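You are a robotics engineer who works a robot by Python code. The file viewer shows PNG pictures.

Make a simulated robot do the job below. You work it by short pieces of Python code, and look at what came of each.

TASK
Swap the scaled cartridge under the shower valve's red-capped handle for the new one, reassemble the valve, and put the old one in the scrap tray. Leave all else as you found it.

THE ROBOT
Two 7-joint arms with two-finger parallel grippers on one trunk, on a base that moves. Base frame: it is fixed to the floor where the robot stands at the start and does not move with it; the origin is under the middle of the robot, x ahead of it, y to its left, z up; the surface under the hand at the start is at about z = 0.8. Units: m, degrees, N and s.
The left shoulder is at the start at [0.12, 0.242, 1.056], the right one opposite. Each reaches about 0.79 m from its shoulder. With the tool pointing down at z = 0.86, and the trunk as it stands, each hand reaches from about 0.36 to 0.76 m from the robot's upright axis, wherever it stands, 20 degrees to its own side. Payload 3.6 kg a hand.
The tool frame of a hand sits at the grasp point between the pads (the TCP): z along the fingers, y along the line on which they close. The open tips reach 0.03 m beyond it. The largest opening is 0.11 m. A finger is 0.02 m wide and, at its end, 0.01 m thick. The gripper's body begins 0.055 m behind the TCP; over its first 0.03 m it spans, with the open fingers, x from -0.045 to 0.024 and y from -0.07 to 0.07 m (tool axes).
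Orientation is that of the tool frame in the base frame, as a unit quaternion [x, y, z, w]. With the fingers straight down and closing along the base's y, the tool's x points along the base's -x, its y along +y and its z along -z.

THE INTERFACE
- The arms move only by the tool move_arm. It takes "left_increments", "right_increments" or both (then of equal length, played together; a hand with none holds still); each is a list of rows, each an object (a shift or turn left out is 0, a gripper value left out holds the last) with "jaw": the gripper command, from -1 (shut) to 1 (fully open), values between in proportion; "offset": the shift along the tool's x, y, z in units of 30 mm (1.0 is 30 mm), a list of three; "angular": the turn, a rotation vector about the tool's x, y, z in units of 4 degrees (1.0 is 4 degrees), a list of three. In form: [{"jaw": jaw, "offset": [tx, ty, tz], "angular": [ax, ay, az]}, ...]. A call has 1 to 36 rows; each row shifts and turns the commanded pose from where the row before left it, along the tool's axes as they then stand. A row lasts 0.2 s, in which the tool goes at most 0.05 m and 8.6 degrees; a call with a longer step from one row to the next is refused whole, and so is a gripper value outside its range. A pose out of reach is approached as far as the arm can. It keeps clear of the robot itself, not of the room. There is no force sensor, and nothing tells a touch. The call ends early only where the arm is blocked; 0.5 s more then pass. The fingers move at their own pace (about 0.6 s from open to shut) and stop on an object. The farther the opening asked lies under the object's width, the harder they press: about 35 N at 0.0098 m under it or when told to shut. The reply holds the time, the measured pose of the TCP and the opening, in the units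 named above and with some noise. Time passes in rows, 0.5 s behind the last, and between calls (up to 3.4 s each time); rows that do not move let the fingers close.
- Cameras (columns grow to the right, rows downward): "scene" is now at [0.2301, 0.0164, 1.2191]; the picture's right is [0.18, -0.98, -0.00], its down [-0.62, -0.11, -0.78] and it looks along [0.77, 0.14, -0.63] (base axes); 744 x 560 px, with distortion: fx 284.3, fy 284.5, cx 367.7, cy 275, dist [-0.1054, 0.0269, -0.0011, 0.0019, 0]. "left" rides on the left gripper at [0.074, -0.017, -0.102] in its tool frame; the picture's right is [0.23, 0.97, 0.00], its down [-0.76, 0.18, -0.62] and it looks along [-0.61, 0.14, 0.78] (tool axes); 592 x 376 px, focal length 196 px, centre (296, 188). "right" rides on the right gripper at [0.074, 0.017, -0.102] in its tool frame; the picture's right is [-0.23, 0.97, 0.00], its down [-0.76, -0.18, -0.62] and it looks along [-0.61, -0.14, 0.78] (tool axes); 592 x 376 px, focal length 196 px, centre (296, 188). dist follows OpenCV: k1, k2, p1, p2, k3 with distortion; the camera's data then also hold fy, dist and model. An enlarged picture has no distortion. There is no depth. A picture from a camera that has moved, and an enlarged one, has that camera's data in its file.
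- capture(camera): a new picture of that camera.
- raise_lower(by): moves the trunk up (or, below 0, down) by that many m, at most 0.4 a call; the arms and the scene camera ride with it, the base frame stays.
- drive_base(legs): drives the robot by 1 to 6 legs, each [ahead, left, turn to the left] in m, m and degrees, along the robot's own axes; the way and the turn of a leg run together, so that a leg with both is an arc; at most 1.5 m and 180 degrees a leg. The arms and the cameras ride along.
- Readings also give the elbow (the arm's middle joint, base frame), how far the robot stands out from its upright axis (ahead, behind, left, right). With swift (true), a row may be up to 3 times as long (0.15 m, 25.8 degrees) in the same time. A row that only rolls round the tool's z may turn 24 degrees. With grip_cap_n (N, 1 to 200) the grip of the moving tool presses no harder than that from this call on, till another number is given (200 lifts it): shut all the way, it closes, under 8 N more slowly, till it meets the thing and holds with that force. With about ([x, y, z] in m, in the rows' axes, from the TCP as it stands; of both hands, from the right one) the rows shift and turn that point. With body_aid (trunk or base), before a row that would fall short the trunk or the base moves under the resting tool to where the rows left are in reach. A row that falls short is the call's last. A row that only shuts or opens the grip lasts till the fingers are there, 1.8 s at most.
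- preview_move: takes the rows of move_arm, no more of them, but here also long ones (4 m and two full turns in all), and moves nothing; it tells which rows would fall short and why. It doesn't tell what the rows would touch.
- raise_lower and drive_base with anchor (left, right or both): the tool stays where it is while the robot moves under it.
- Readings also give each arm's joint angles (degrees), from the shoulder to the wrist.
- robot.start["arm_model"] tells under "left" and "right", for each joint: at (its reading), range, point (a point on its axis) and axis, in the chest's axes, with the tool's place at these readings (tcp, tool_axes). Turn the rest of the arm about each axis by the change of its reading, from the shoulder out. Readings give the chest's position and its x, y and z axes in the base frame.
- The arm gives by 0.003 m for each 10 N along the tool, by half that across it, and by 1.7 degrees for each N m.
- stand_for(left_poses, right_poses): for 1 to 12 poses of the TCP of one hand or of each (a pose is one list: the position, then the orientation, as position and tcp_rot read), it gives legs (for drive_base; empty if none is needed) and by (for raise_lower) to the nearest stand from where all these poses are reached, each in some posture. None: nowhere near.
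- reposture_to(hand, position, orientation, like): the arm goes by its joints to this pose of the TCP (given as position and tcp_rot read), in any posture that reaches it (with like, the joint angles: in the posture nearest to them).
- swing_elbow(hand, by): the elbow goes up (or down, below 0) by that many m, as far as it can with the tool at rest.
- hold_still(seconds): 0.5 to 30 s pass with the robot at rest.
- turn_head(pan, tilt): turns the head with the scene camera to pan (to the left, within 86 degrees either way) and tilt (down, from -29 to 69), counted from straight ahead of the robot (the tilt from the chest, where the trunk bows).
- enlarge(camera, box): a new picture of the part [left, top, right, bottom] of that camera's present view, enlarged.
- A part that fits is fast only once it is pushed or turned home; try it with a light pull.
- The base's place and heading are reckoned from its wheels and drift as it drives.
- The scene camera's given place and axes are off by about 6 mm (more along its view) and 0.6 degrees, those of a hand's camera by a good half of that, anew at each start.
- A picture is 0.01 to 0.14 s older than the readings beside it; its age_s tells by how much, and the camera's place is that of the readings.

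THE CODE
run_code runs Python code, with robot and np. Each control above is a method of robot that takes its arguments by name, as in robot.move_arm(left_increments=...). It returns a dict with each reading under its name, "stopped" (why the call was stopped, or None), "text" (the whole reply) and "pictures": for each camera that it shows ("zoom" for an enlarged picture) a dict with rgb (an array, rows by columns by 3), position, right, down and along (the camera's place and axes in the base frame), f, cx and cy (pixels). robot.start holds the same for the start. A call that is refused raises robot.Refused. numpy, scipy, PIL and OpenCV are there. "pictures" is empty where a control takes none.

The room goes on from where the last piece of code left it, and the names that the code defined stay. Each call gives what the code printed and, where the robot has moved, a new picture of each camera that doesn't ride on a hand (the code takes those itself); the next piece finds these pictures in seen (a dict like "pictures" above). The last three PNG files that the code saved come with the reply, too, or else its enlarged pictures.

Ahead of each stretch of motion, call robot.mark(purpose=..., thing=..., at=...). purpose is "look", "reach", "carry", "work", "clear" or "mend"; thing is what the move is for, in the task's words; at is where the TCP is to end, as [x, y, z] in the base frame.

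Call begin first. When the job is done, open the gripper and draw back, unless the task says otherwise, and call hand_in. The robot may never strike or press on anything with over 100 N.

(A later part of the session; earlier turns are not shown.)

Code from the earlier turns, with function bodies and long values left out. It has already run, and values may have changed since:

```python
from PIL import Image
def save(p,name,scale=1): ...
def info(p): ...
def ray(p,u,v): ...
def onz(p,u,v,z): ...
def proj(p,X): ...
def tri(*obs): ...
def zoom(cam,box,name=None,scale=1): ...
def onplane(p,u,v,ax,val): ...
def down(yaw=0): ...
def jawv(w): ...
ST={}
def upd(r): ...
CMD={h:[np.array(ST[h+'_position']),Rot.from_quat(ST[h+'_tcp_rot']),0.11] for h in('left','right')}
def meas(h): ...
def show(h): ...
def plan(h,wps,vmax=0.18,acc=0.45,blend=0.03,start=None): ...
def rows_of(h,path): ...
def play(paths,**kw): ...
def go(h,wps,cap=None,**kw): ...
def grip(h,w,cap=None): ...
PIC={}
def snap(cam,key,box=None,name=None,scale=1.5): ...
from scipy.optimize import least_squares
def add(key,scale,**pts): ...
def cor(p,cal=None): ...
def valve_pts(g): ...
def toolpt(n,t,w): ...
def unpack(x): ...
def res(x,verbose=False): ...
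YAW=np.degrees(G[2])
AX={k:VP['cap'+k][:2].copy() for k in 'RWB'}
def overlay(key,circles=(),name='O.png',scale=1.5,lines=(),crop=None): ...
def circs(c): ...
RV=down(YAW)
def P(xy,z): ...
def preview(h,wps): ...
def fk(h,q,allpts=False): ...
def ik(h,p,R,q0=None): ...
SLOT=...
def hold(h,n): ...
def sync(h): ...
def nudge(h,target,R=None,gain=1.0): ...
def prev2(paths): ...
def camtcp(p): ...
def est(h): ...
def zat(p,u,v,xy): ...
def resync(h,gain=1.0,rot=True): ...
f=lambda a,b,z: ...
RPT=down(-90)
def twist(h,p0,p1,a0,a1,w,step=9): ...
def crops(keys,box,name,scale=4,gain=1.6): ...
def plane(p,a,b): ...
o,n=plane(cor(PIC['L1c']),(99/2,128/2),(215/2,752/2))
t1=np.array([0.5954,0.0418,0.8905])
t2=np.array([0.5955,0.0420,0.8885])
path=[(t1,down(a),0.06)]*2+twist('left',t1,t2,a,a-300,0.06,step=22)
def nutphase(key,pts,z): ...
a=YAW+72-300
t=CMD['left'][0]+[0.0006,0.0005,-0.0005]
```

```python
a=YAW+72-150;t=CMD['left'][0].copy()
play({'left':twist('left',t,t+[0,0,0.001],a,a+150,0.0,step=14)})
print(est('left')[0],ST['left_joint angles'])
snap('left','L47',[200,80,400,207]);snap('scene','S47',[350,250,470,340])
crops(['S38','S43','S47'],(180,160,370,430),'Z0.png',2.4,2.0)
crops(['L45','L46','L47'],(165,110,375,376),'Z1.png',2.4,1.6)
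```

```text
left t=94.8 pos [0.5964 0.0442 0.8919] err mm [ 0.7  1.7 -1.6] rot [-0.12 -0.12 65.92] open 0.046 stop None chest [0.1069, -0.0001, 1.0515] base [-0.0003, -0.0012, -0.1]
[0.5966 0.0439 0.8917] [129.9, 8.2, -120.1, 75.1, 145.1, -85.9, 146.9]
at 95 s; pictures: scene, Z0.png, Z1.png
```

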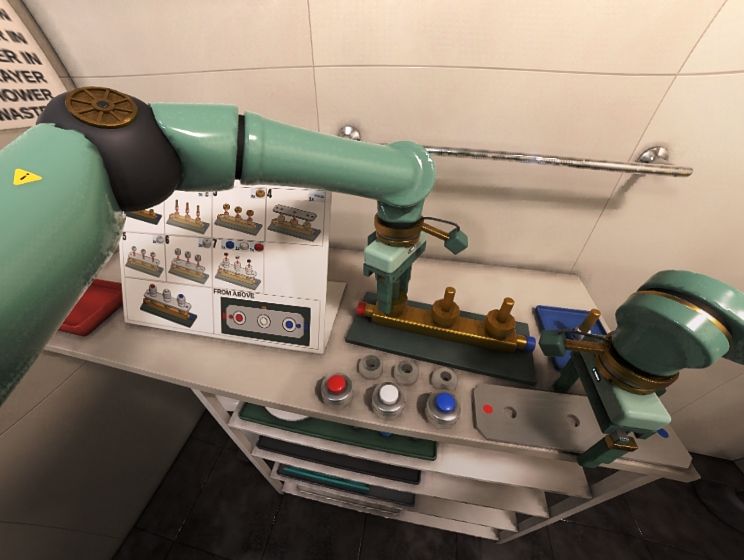

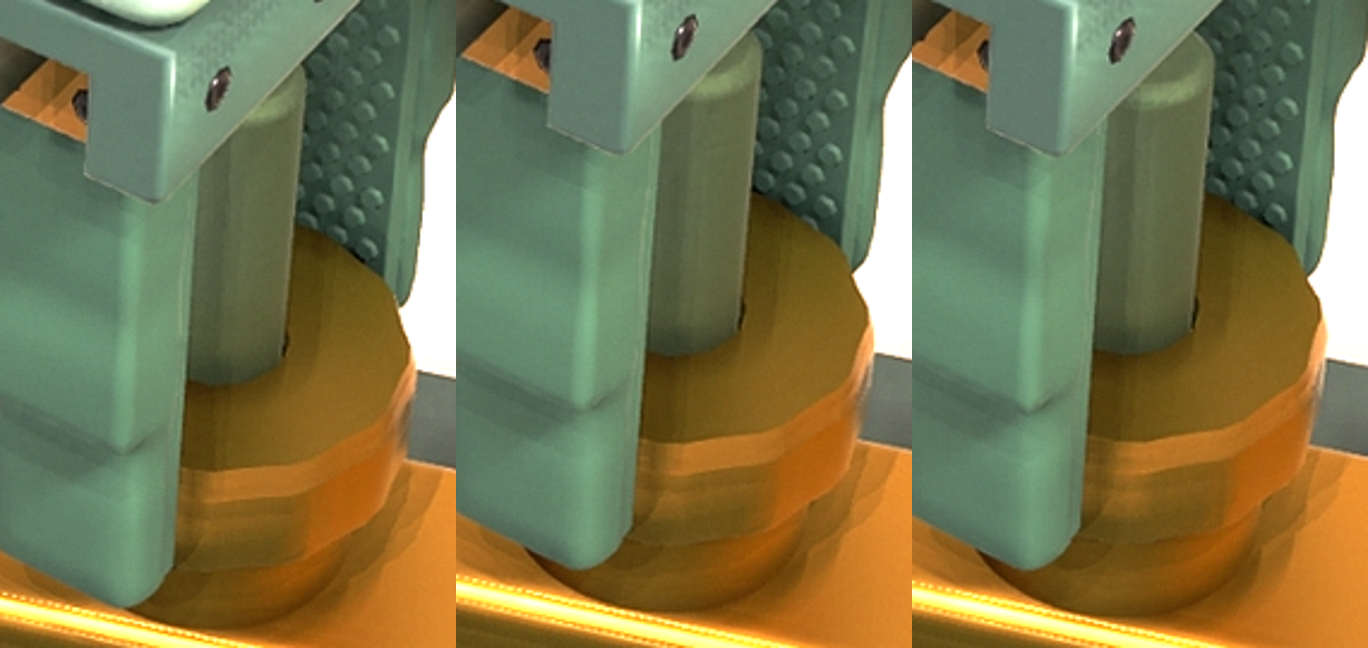

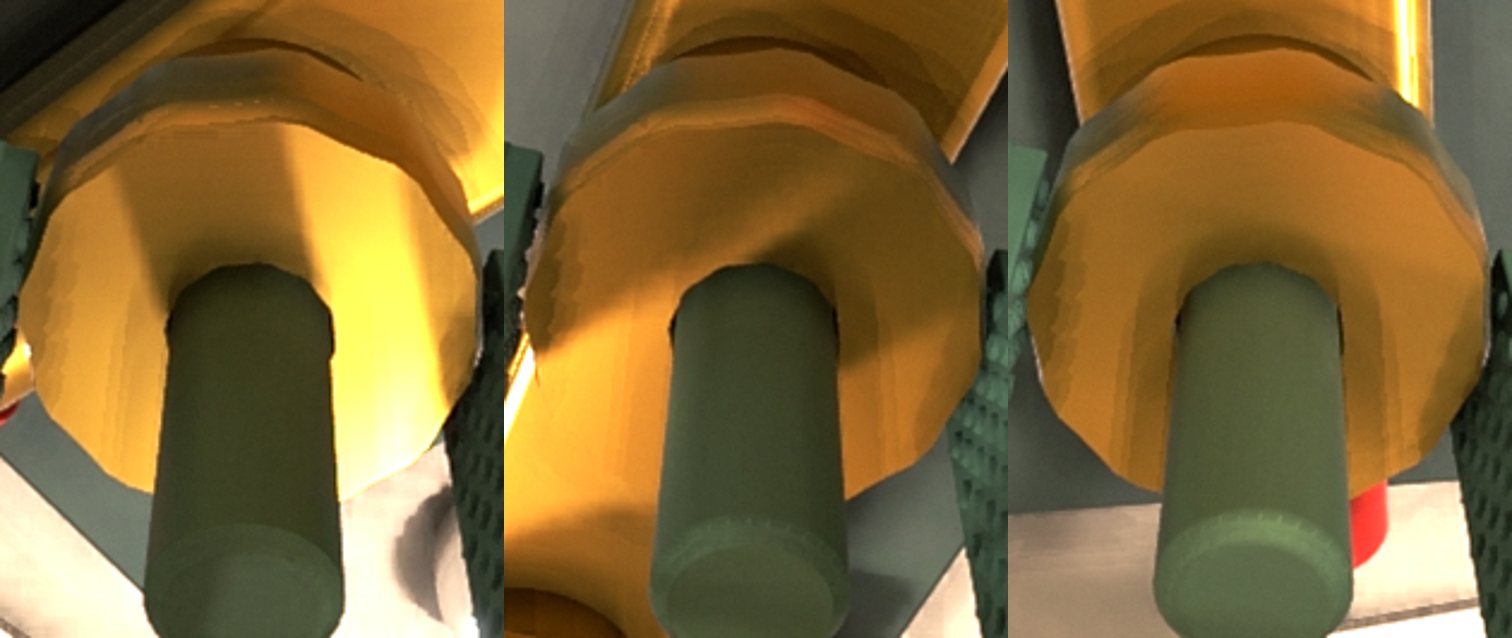

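```python
from scipy.ndimage import map_coordinates, gaussian_filter
def vprofile(key,xy,zs,spread=0.0015):
    p=cor(PIC[key]);g=gaussian_filter(p['rgb'].astype(float),(0.6,0.6,0));out=0
    for dy in np.linspace(-spread,spread,7):
        uv=proj(p,np.c_[np.full_like(zs,xy[0]),np.full_like(zs,xy[1]+dy),zs])
        out=out+np.stack([map_coordinates(g[...,c],[uv[:,1]-.5,uv[:,0]-.5],order=1) for c in range(3)],1)
    return out/7
import matplotlib
matplotlib.use('Agg')
zs=np.linspace(0.925,0.825,900)
o=Image.new('RGB',(130*9,900))
keys=['S27','S29','S31','S37','S38','S42','S43','S47']
for i,k in enumerate(keys):
    p=cor(PIC[k]);g=p['rgb'].astype(float)
    ys=np.linspace(0.0445,0.0285,128);Y,Zz=np.meshgrid(ys,zs)
    uv=proj(p,np.c_[np.full(Y.size,0.573),Y.ravel(),Zz.ravel()])
    im=np.stack([map_coordinates(g[...,c],[uv[:,1]-.5,uv[:,0]-.5],order=1) for c in range(3)],1).reshape(900,128,3)
    o.paste(Image.fromarray(np.clip(im*2,0,255).astype(np.uint8)),(130*i,0))
o.save('Z0.png')
```

```text
Traceback (most recent call last):
  File "code58", line 9, in <module>
    import matplotlib
ModuleNotFoundError: No module named 'matplotlib'
at 95 s; pictures: none, as the robot has not moved
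```

```python
zs=np.linspace(0.94,0.825,920)
def strips(keys,name,x=0.573,y0=0.040,y1=0.020):
    o=Image.new('RGB',(162*len(keys),920))
    for i,k in enumerate(keys):
        p=cor(PIC[k]);g=p['rgb'].astype(float)
        ys=np.linspace(y0,y1,160);Y,Zz=np.meshgrid(ys,zs)
        uv=proj(p,np.c_[np.full(Y.size,x),Y.ravel(),Zz.ravel()])
        im=np.stack([map_coordinates(g[...,c],[uv[:,1]-.5,uv[:,0]-.5],order=1) for c in range(3)],1).reshape(920,160,3)
        o.paste(Image.fromarray(np.clip(im*2.2,0,255).astype(np.uint8)),(162*i,0))
    o.save(name)
strips(['S27','S29','S31','S37','S38','S42','S43','S47'],'Z0.png')
```

```text
at 95 s; pictures: Z0.png
```

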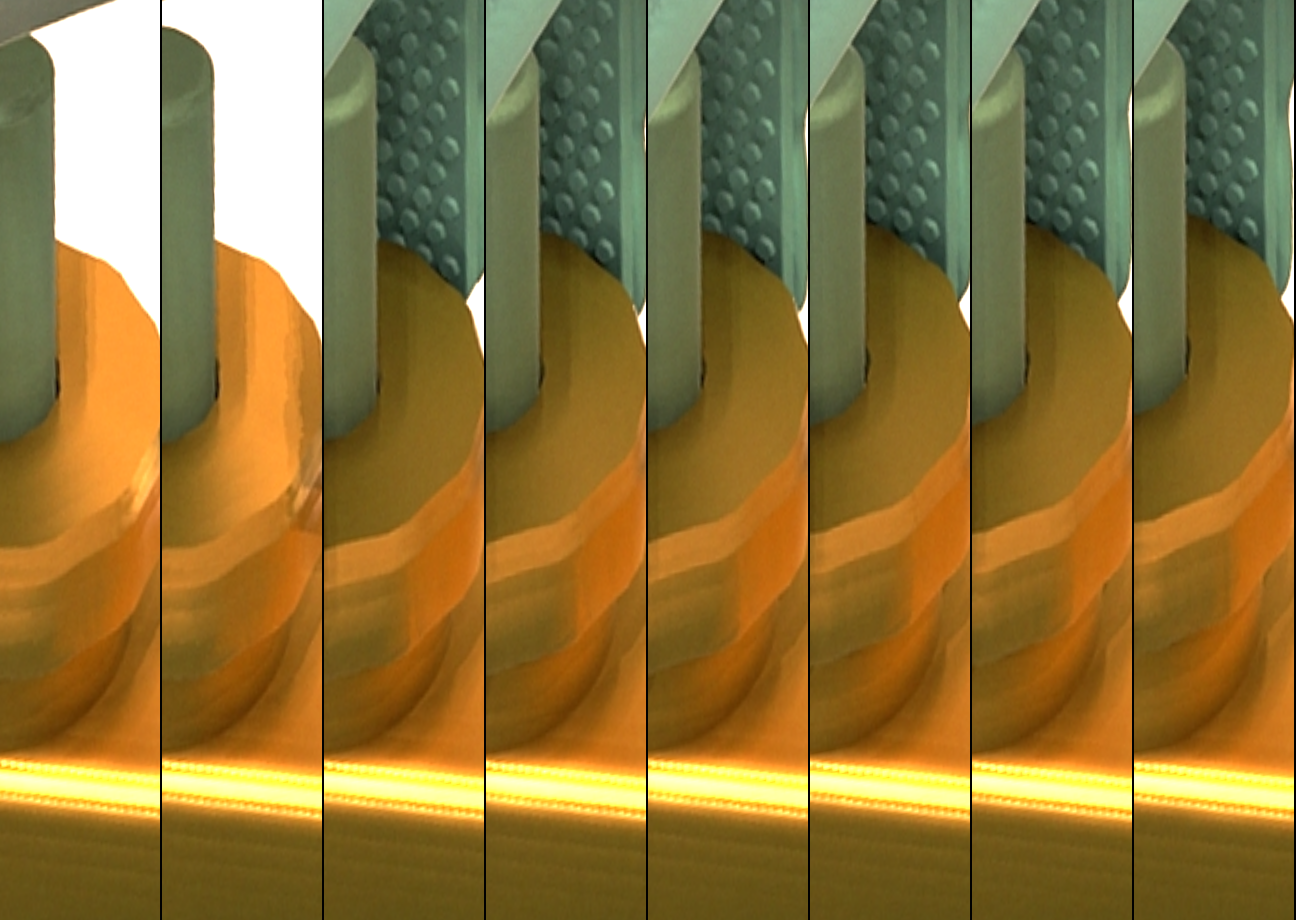

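```python
def unscrew(zc,key):
    a=YAW+72
    t1=np.array([0.5954,0.0418,zc+0.001]);t=np.array([0.5957,0.0421,zc])
    play({'left':[(t1,down(a),0.06)]*2+twist('left',t1,t,a,a-300,0.06,step=23)+[(t,down(a-300),0.06),(t,down(a-300),0.0)]},grip_cap_n=30)
    z0=est('left')[0];print(z0);snap('left',key+'a',[200,80,400,207])
    play({'left':twist('left',t+[0,0,0.0025],t+[0,0,0.0055],a-300,a,0.0,step=16)})
    z1=est('left')[0];print(z1,'rise mm',round((z1[2]-z0[2])*1000,1))
    snap('left',key+'b',[200,80,400,207]);snap('scene',key+'s',[350,250,470,340])
unscrew(0.8892,'U4')
strips(['S27','S38','S43','S47','U4s'],'Z0.png')
crops(['L47','U4a','U4b'],(165,110,375,376),'Z1.png',2.4,1.6)
```

```text
left t=99.4 pos [0.5959 0.043  0.8894] err mm [0.2 0.9 0.2] rot [ -0.14  -0.   125.59] open 0.046 stop None chest [0.1078, -0.0004, 1.0506] base [-0.0003, -0.0012, -0.1]
[0.5962 0.0432 0.8892]
left t=103.7 pos [0.5973 0.0429 0.8921] err mm [ 1.6  0.8 -2.6] rot [ 0.    0.12 65.66] open 0.046 stop None chest [0.1085, 0.0006, 1.0484] base [-0.0003, -0.0012, -0.1]
[0.5969 0.0426 0.8918] rise mm 2.5
at 104 s; pictures: scene, Z0.png, Z1.png
```

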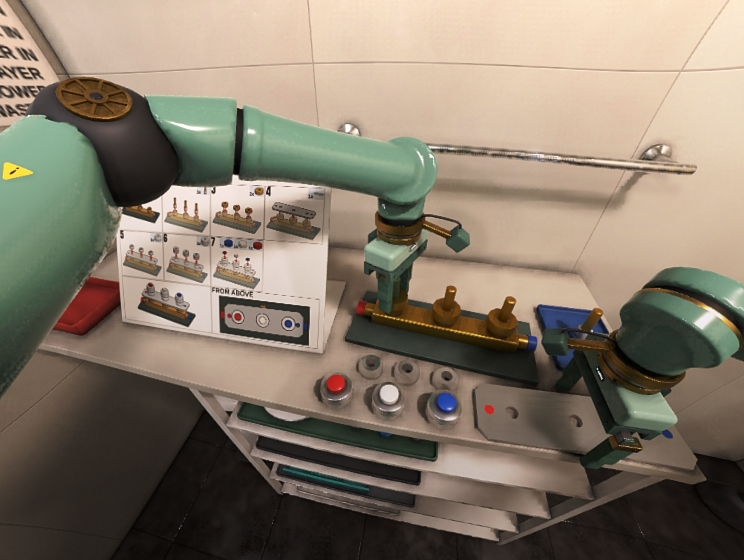

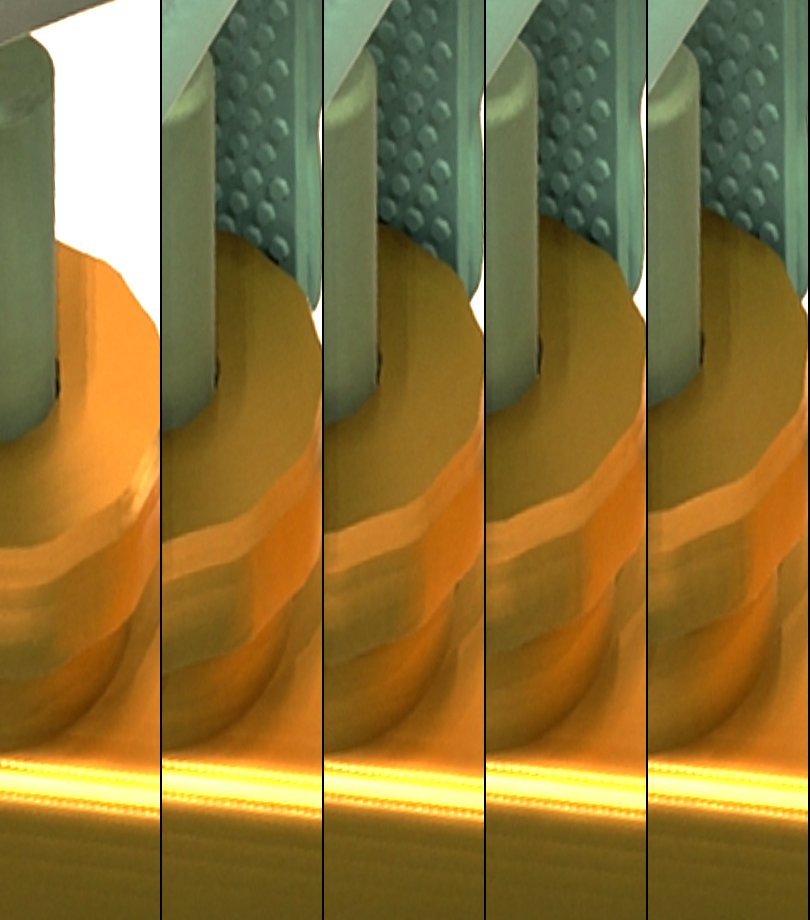

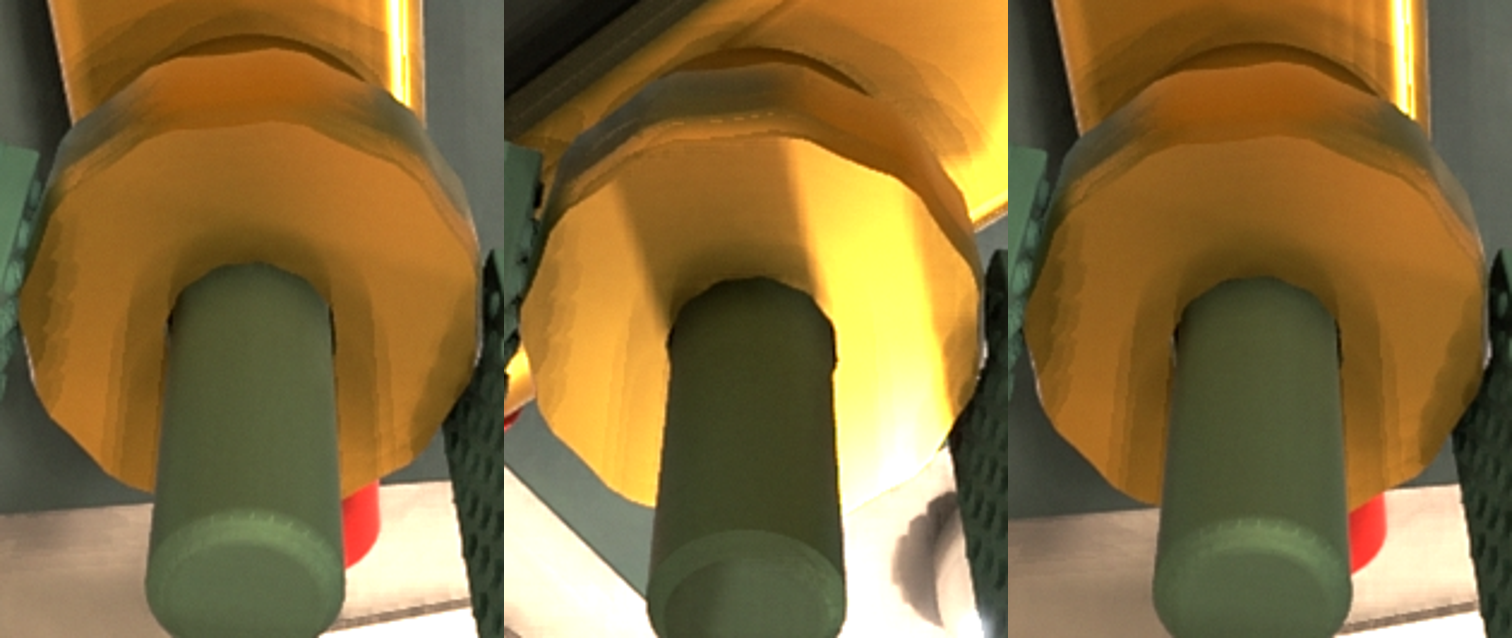

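```python
unscrew(0.8915,'U5')
strips(['S27','S38','S43','S47','U4s','U5s'],'Z0.png')
crops(['U4b','U5a','U5b'],(165,110,375,376),'Z1.png',2.4,1.6)
```

```text
left t=108.2 pos [0.5978 0.0416 0.8917] err mm [ 2.1 -0.5  0.2] rot [ -0.14  -0.14 125.74] open 0.046 stop None chest [0.1074, 0.0005, 1.0507] base [-0.0003, -0.0012, -0.1]
[0.5966 0.042  0.8924]
left t=112.6 pos [0.5972 0.0426 0.8985] err mm [1.5 0.5 1.5] rot [-0.12 -0.12 65.5 ] open 0.0461 stop None chest [0.1066, 0.0009, 1.0531] base [-0.0003, -0.0012, -0.1]
[0.5964 0.0434 0.899 ] rise mm 6.6
at 113 s; pictures: scene, Z0.png, Z1.png
```

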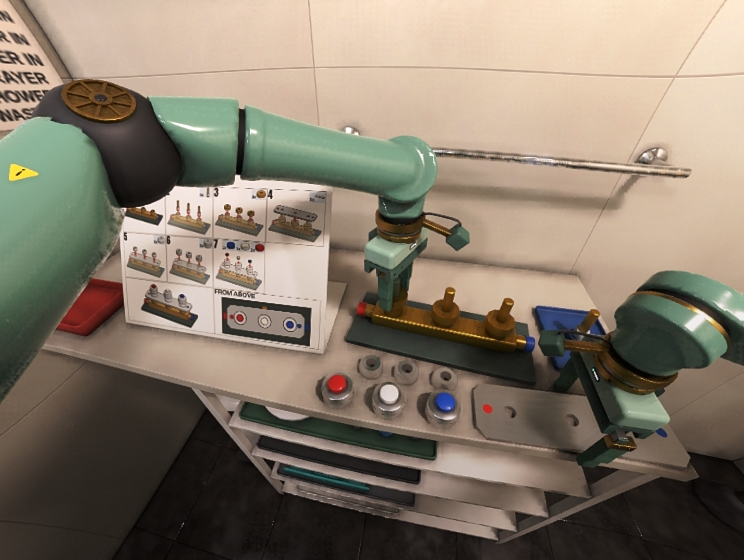

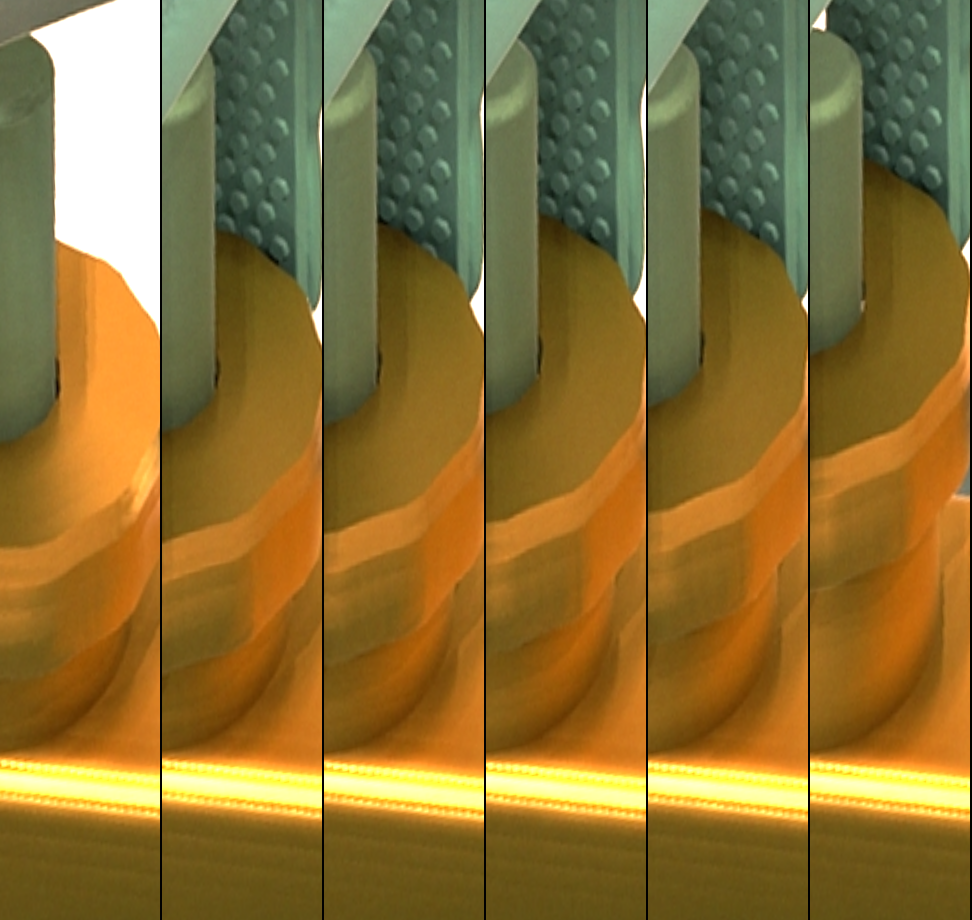

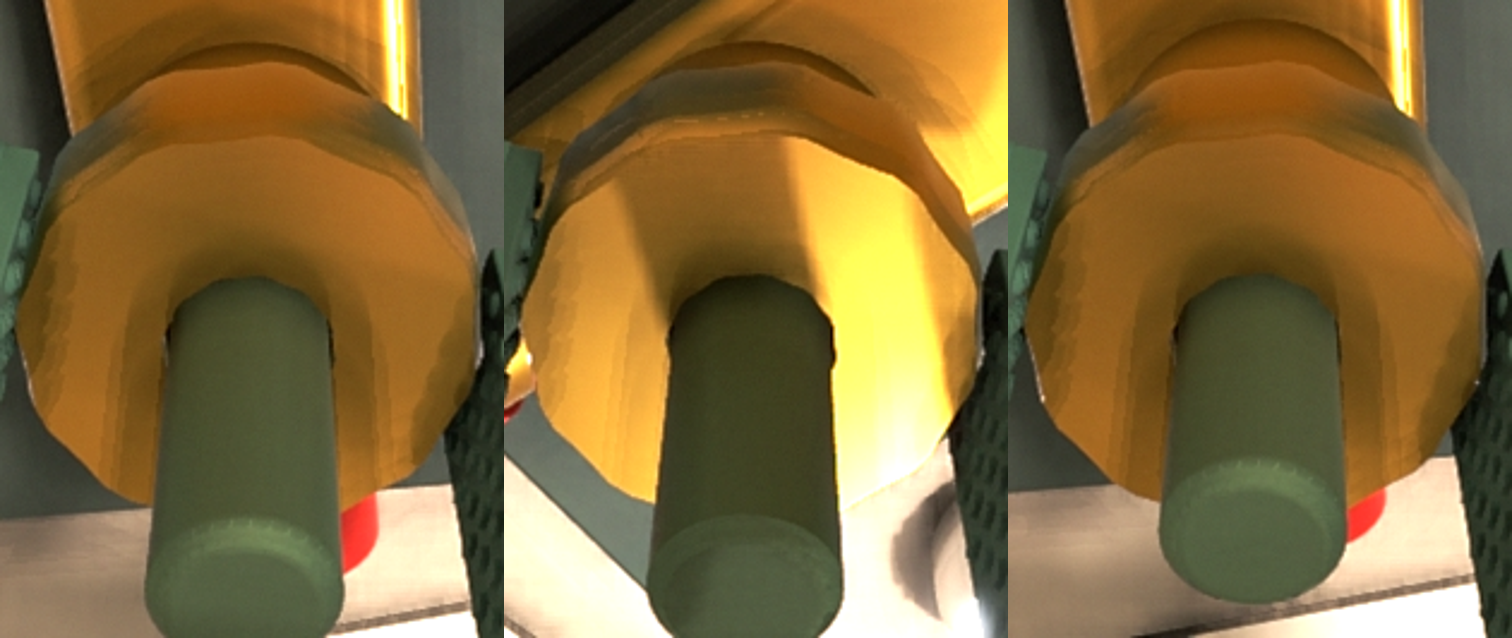

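```python
robot.mark(purpose='carry',thing='red bonnet nut',at=[0.484,0.13,0.834])
t=CMD['left'][0].copy()
go('left',[dict(p=P(t,0.94),v=0.04,b=0.002),dict(p=P(t,0.962),v=0.06)])
print(est('left')[0])
snap('left','L50',[200,60,400,187],'Z0.png',2)
snap('scene','S50',[350,240,470,330],'Z1.png')
```

```text
left t=114.6 pos [0.5959 0.0428 0.9641] err mm [0.2 0.7 2.1] rot [ 0.   0.  65.5] open 0.0461 stop None chest [0.1016, 0.0003, 1.0633] base [-0.0003, -0.0012, -0.1]
[0.5958 0.0427 0.9647]
at 115 s; pictures: scene, Z0.png, Z1.png
```

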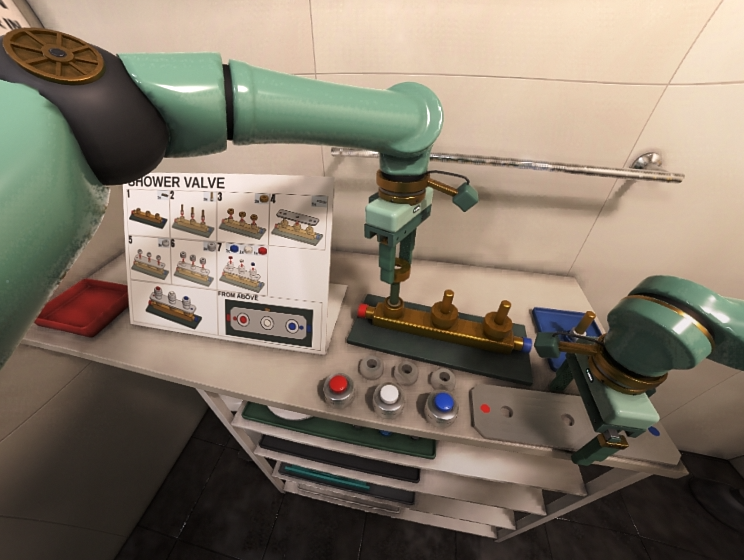

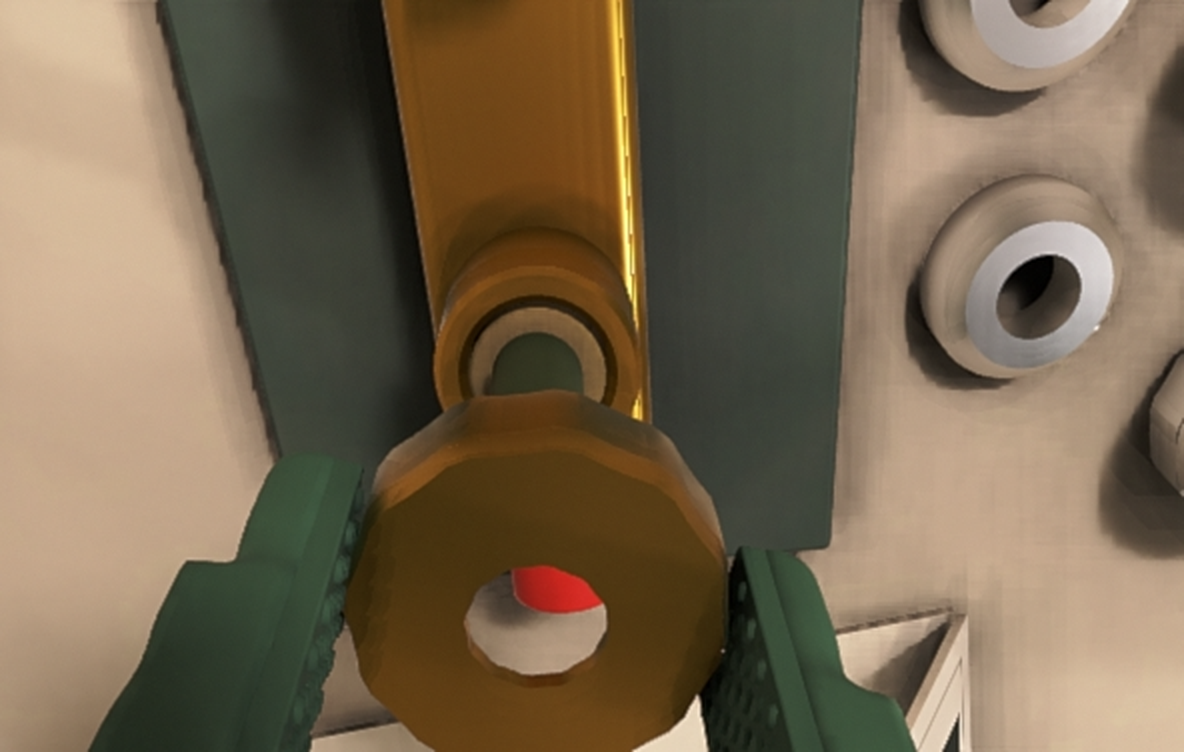

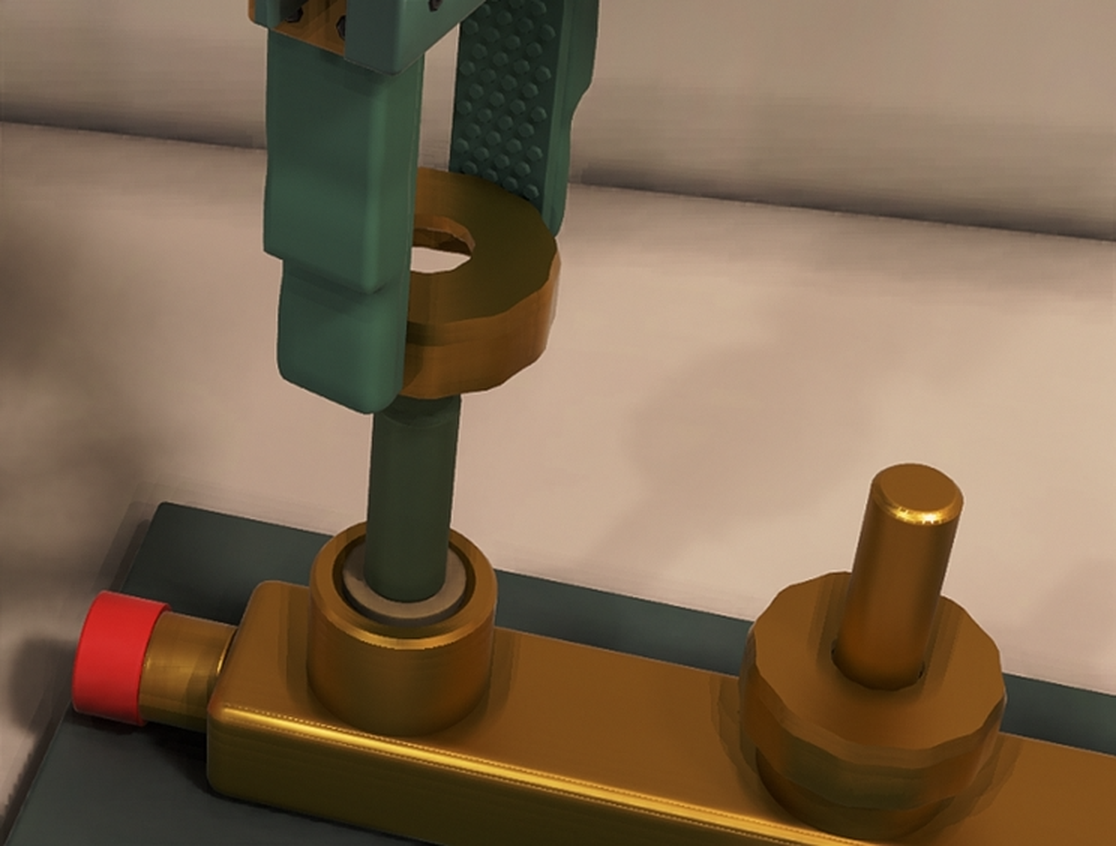

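```python
def fitcircle(obs,x0,fix={}):
    names=['x','y','z','r'];fr=[i for i,n in enumerate(names) if n not in fix]
    R_=[ray(cor(PIC[k]),u/s,v/s) for k,s,pts in obs for u,v in pts]
    def full(q):
        x=np.array(x0,float)
        for n,v in fix.items(): x[names.index(n)]=v
        x[fr]=q;return x
    def f(q):
        x=full(q);return np.array([np.linalg.norm((o+d*(x[2]-o[2])/d[2])[:2]-x[:2])-x[3] for o,d in R_])*1000
    s=least_squares(f,np.array(x0,float)[fr],x_scale=0.001);return full(s.x),round(float(np.sqrt(np.mean(s.fun**2))),2)
snap('left','L51',[240,95,340,160],'Z0.png',2)
snap('scene','S51',[365,280,425,330],'Z1.png')
cs=[(AX['R'],0.864,0.012),(AX['R'],0.864,0.0138),(AX['R'],0.863,0.018),(AX['R'],0.8395,0.018),((0.5958,0.0427),0.9647-0.033,0.023),((0.5958,0.0427),0.9647-0.017,0.008)]
overlay('L51',cs[:4],'Z0.png',2);overlay('S51',cs[:4],'Z1.png');overlay('S50',cs,'Z2.png')
```

```text
at 115 s; pictures: Z0.png, Z1.png, Z2.png
```

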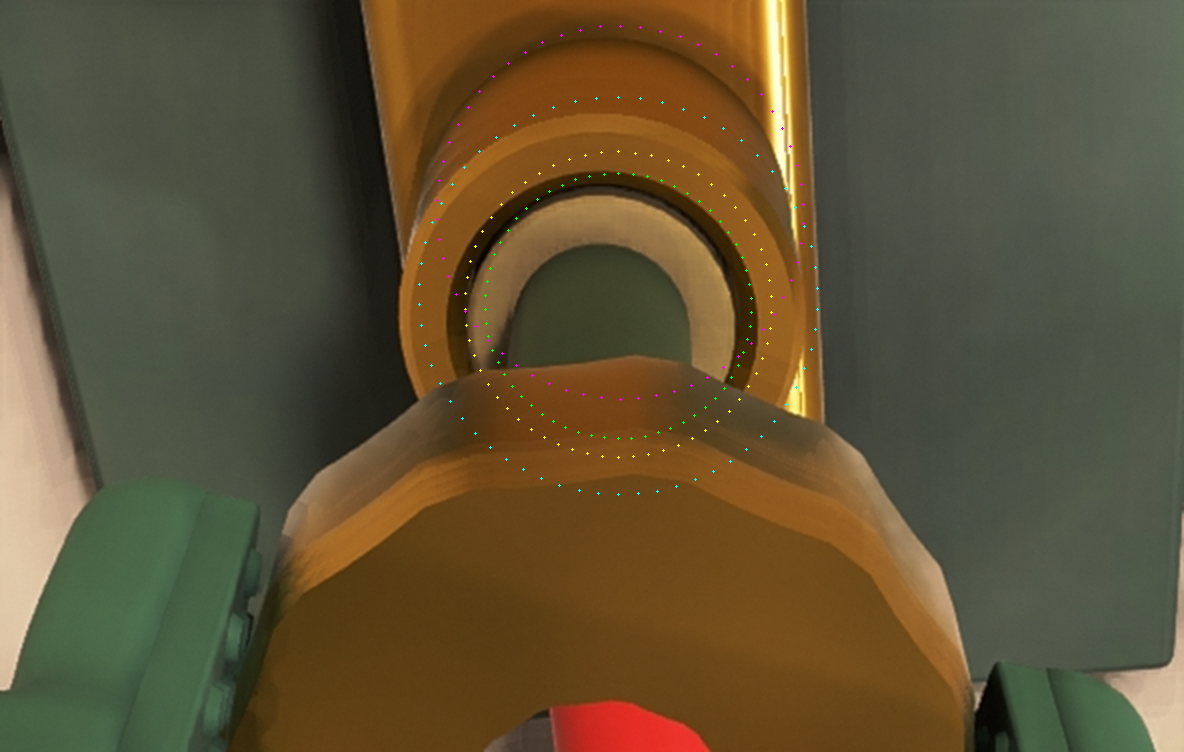

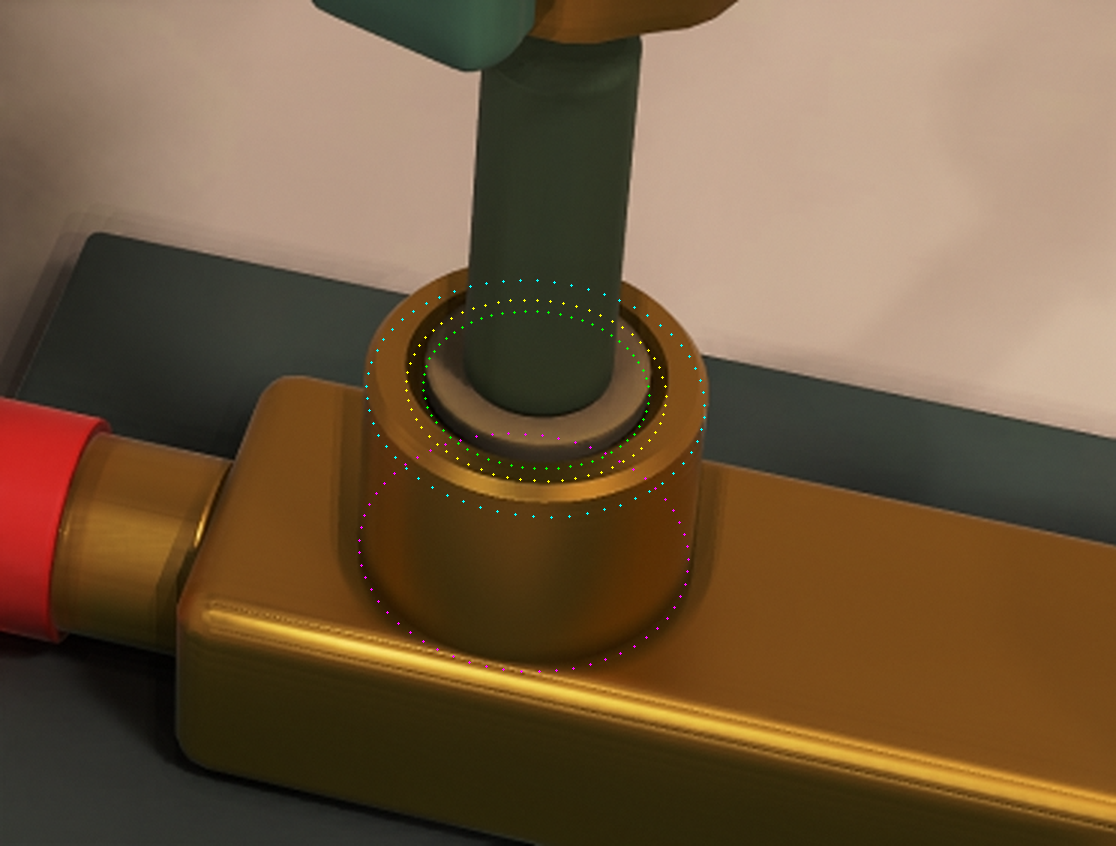

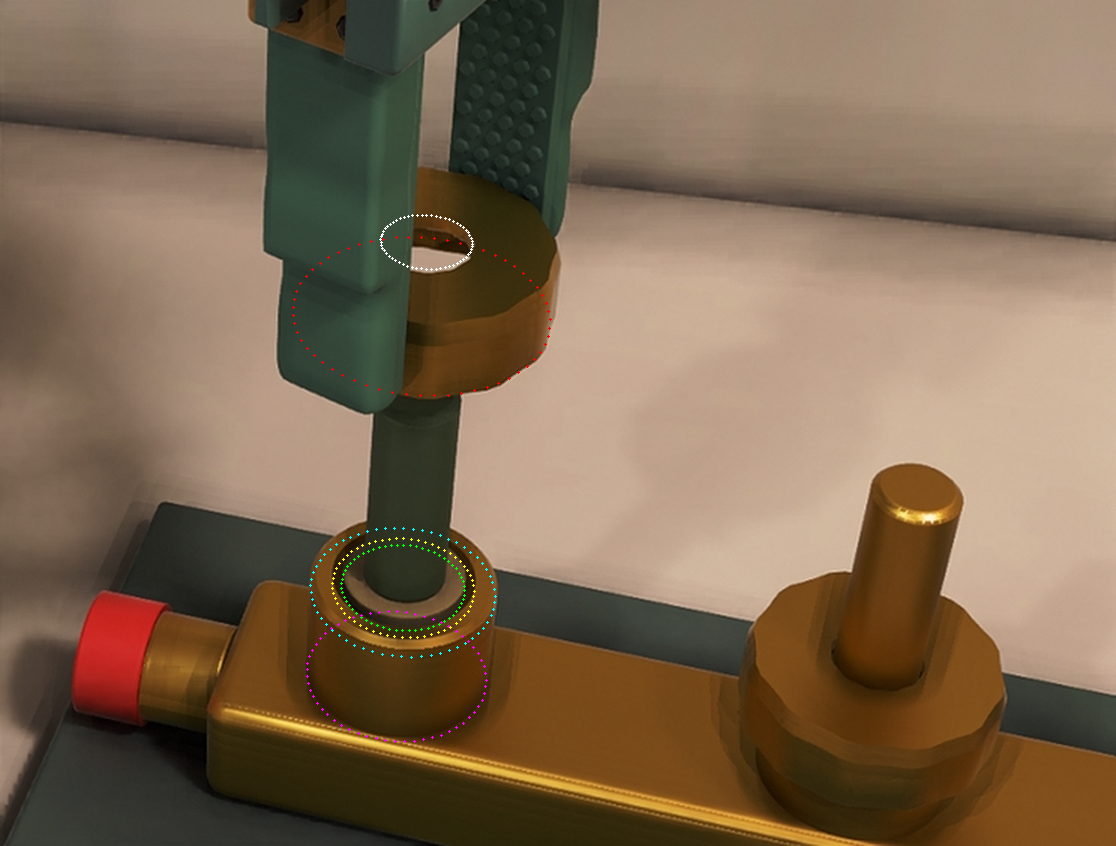

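```python
AX['R']=np.array([0.5964,0.0425])
SLOT['nut']=(0.4835,0.130);NEW=np.array([0.611,-0.300]);RC=down(-45)
resync('left',0.8);resync('right',0.8)
pl=plan('left',[dict(p=P((0.525,0.085),0.965),R=down(25),v=0.2),dict(p=P(SLOT['nut'],0.915),R=down(0),v=0.2),dict(p=P(SLOT['nut'],0.845),v=0.1),dict(p=P(SLOT['nut'],0.8342),v=0.025)])
pr=plan('right',[dict(p=P(CMD['right'][0],0.88),R=RPT,v=0.12),dict(p=P((0.52,-0.27),0.95),R=down(-75),w=0.04),dict(p=P(NEW,0.955),R=RC,b=0.02),dict(p=P(NEW,0.925),v=0.07)],vmax=0.2)
if prev2({'left':pl,'right':pr}):
    play({'left':pl,'right':pr})
    print(est('left')[0],est('right')[0],ST['right_joint angles'])
    snap('left','L52',[190,70,430,222],'Z0.png',2)
    snap('right','R52',[232,90,352,200],'Z1.png',2)
    snap('scene','S52',[540,285,630,365],'Z2.png')
```

```text
17 every row is in reach
left t=118.3 pos [0.4823 0.1291 0.8342] err mm [-1.2 -0.9  0. ] rot [-0.23 -0.11  0.46] open 0.0461 stop None chest [0.1016, 0.0005, 1.0633] base [-0.0003, -0.0012, -0.1]
right t=118.3 pos [ 0.6126 -0.2993  0.9257] err mm [1.6 0.7 0.7] rot [  0.12   0.   -44.92] open 0.0399 stop None chest [0.1016, 0.0005, 1.0633] base [-0.0003, -0.0012, -0.1]
[0.4819 0.129  0.8341] [ 0.6115 -0.2989  0.926 ] [126.4, 43.0, -111.9, 79.9, -106.0, 102.5, -133.6]
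at 118 s; pictures: scene, Z0.png, Z1.png, Z2.png
```

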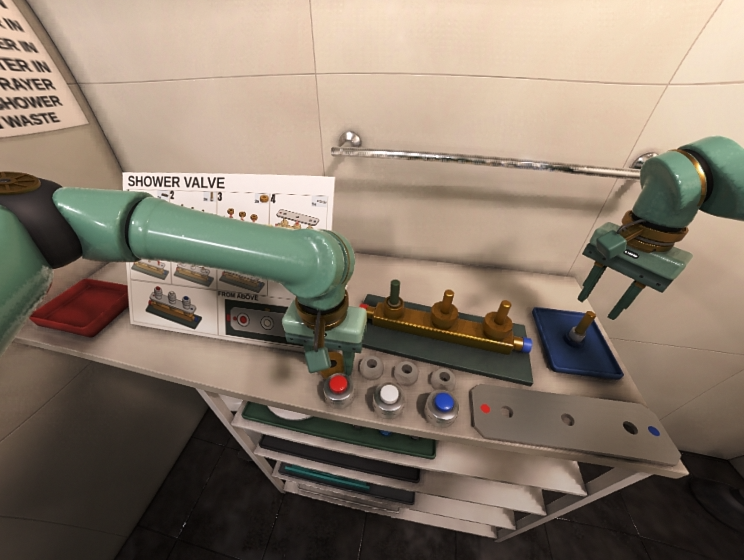

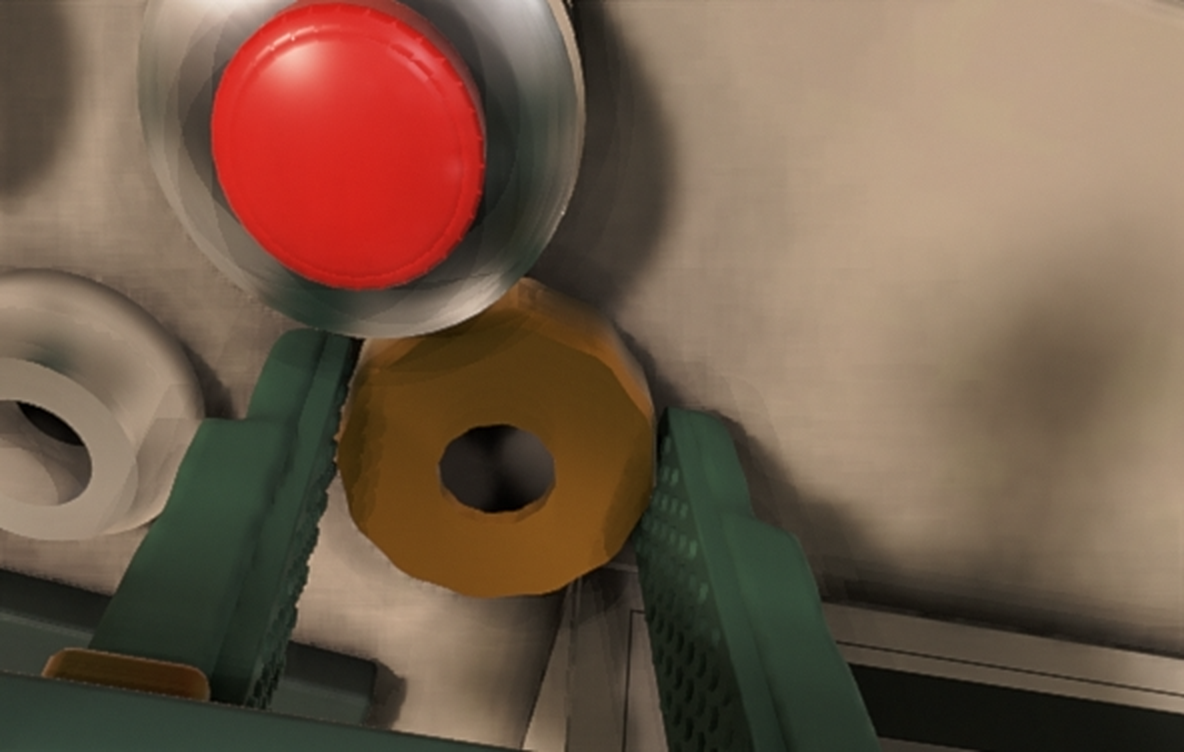

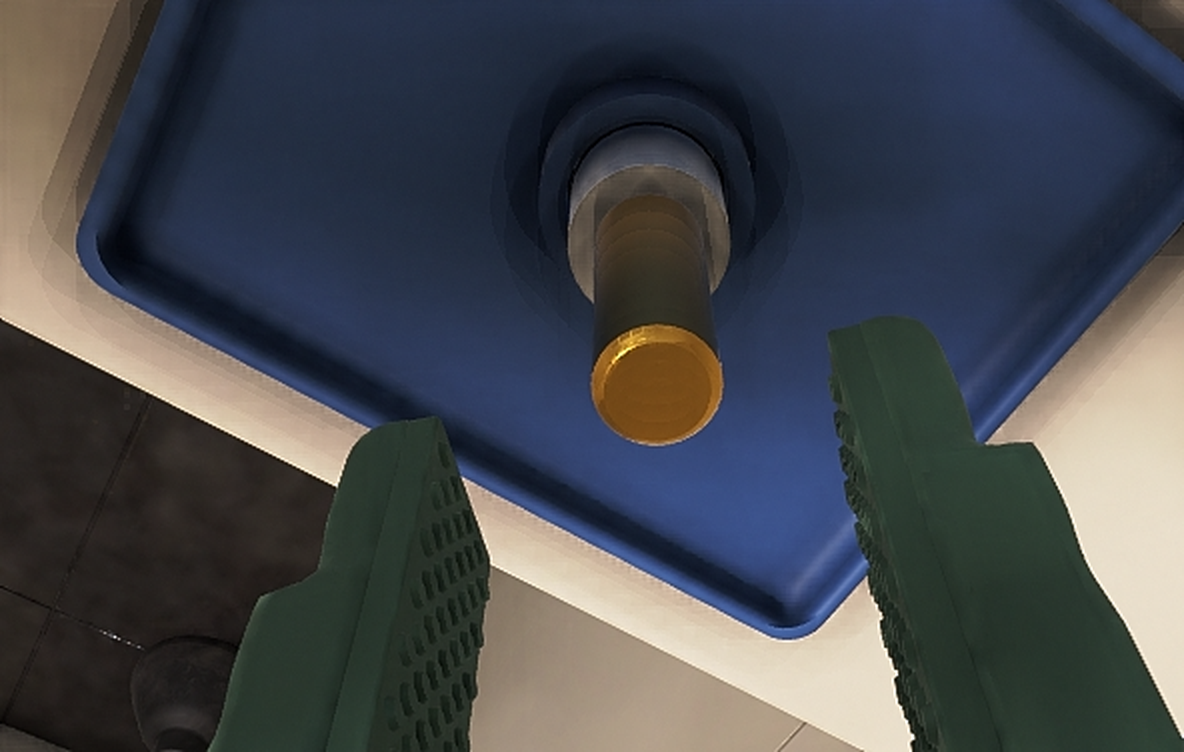

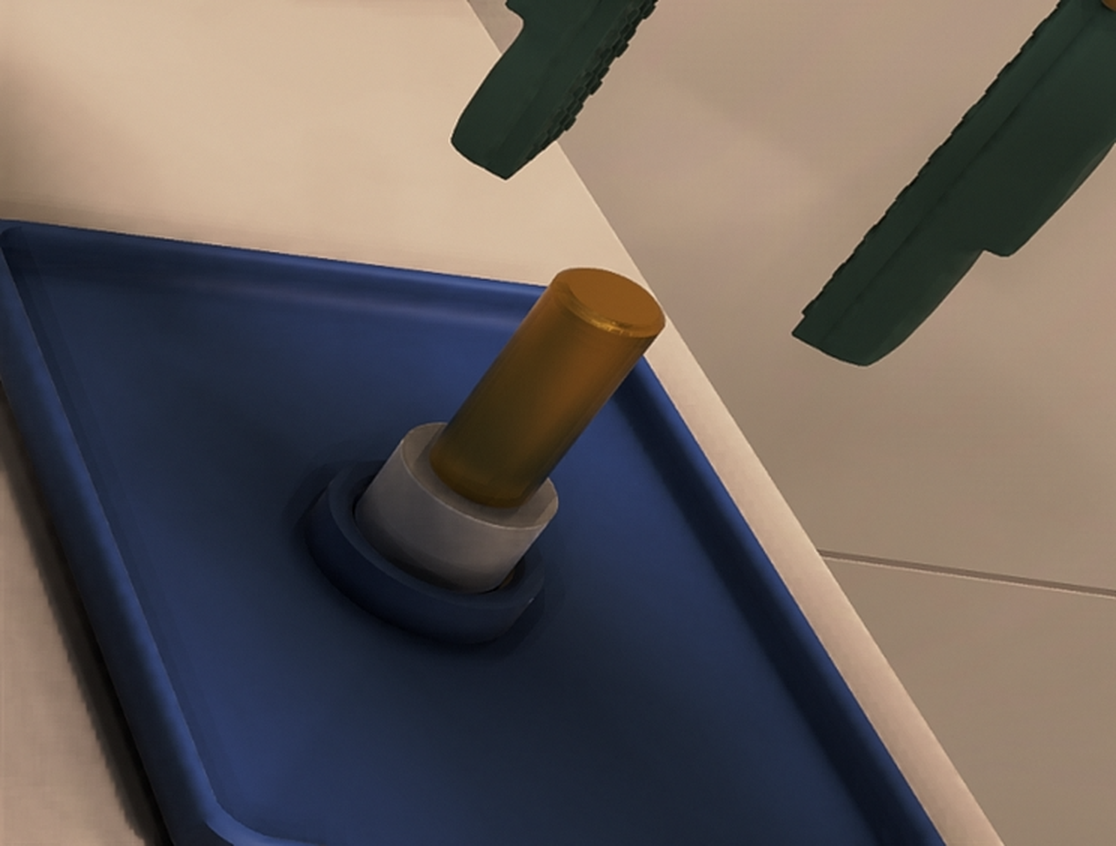

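```python
print('top',tri((cor(PIC['S52']),607/1.5,297/1.5),(cor(PIC['R52']),657/2,389/2)))
print('body',tri((cor(PIC['S52']),479/1.5,476/1.5),(cor(PIC['R52']),650/2,243/2)))
print(fitcircle([('R52',2,[(568,240),(731,235),(650,164),(595,183),(705,183),(590,296),(712,294)]),('S52',1.5,[(400,452),(440,423),(557,505),(510,528),(450,510),(415,480)])],[0.611,-0.3,0.834,0.012]))
print(fitcircle([('R52',2,[(591,385),(723,383),(657,323),(657,446),(610,340),(703,342),(610,428),(703,427)]),('S52',1.5,[(550,285),(580,267),(665,318),(635,340),(590,326),(630,277)])],[0.611,-0.3,0.88,0.0075]))
```

```text
top (array([ 0.6117, -0.2986,  0.88  ]), [0.0, 0.0])
body (array([ 0.6115, -0.2987,  0.8343]), [0.0005, 0.0005])
(array([ 0.6119, -0.2989,  0.8339,  0.012 ]), 0.24)
(array([ 0.6116, -0.2989,  0.8792,  0.0082]), 0.46)
at 118 s; pictures: none, as the robot has not moved
```

```python
NEW=np.array([0.6117,-0.2988])
robot.mark(purpose='clear',thing='red bonnet nut',at=P(SLOT['nut'],0.834).tolist())
grip('left',0.054)
NUT_AT=est('left')[0];print(NUT_AT);snap('left','L53',[190,70,430,222])
resync('left',0.7);resync('right',0.8)
robot.mark(purpose='reach',thing='old cartridge and new cartridge',at=P(AX['R'],0.912).tolist())
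pl=plan('left',[dict(p=P(CMD['left'][0],0.885),R=down(0),v=0.1),dict(p=P((0.51,0.09),0.965),R=RV,w=0.035),dict(p=P(AX['R'],0.968),b=0.02),dict(p=P(AX['R'],0.912),v=0.07)])
pr=hold('right',8)+plan('right',[dict(p=P(NEW,0.88),R=RC,v=0.05)])
play({'left':pl,'right':pr})
print(est('left')[0],est('right')[0])
snap('left','L54',[200,100,400,227],'Z0.png',2)
snap('right','R54',[192,100,392,227],'Z1.png',2)
overlay('R54',[(NEW,0.879,0.008),(NEW,0.834,0.012)],'Z1.png',2)
overlay('L54',[(AX['R'],0.911,0.008),(AX['R'],0.866,0.012)],'Z0.png',2)
snap('scene','S54',[290,330,410,420],'Z2.png')
```

```text
left t=118.9 pos [0.4828 0.1289 0.8347] err mm [-0.7 -1.1  0.5] rot [-0.11 -0.34 -0.11] open 0.0541 stop None chest [0.1015, 0.0004, 1.0633] base [-0.0003, -0.0012, -0.1]
[0.4833 0.1289 0.8347]
left t=122.1 pos [0.5958 0.0441 0.9104] err mm [-0.6  1.6 -1.6] rot [ 0.34  0.23 -6.3 ] open 0.0348 stop None chest [0.1015, 0.0004, 1.0633] base [-0.0003, -0.0012, -0.1]
right t=122.1 pos [ 0.6122 -0.2998  0.8807] err mm [ 0.5 -1.   0.7] rot [  0.24   0.   -44.92] open 0.0399 stop None chest [0.1015, 0.0004, 1.0633] base [-0.0003, -0.0012, -0.1]
[0.5958 0.0432 0.9105] [ 0.6125 -0.2996  0.8798]
at 122 s; pictures: scene, Z1.png, Z0.png, Z2.png
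```

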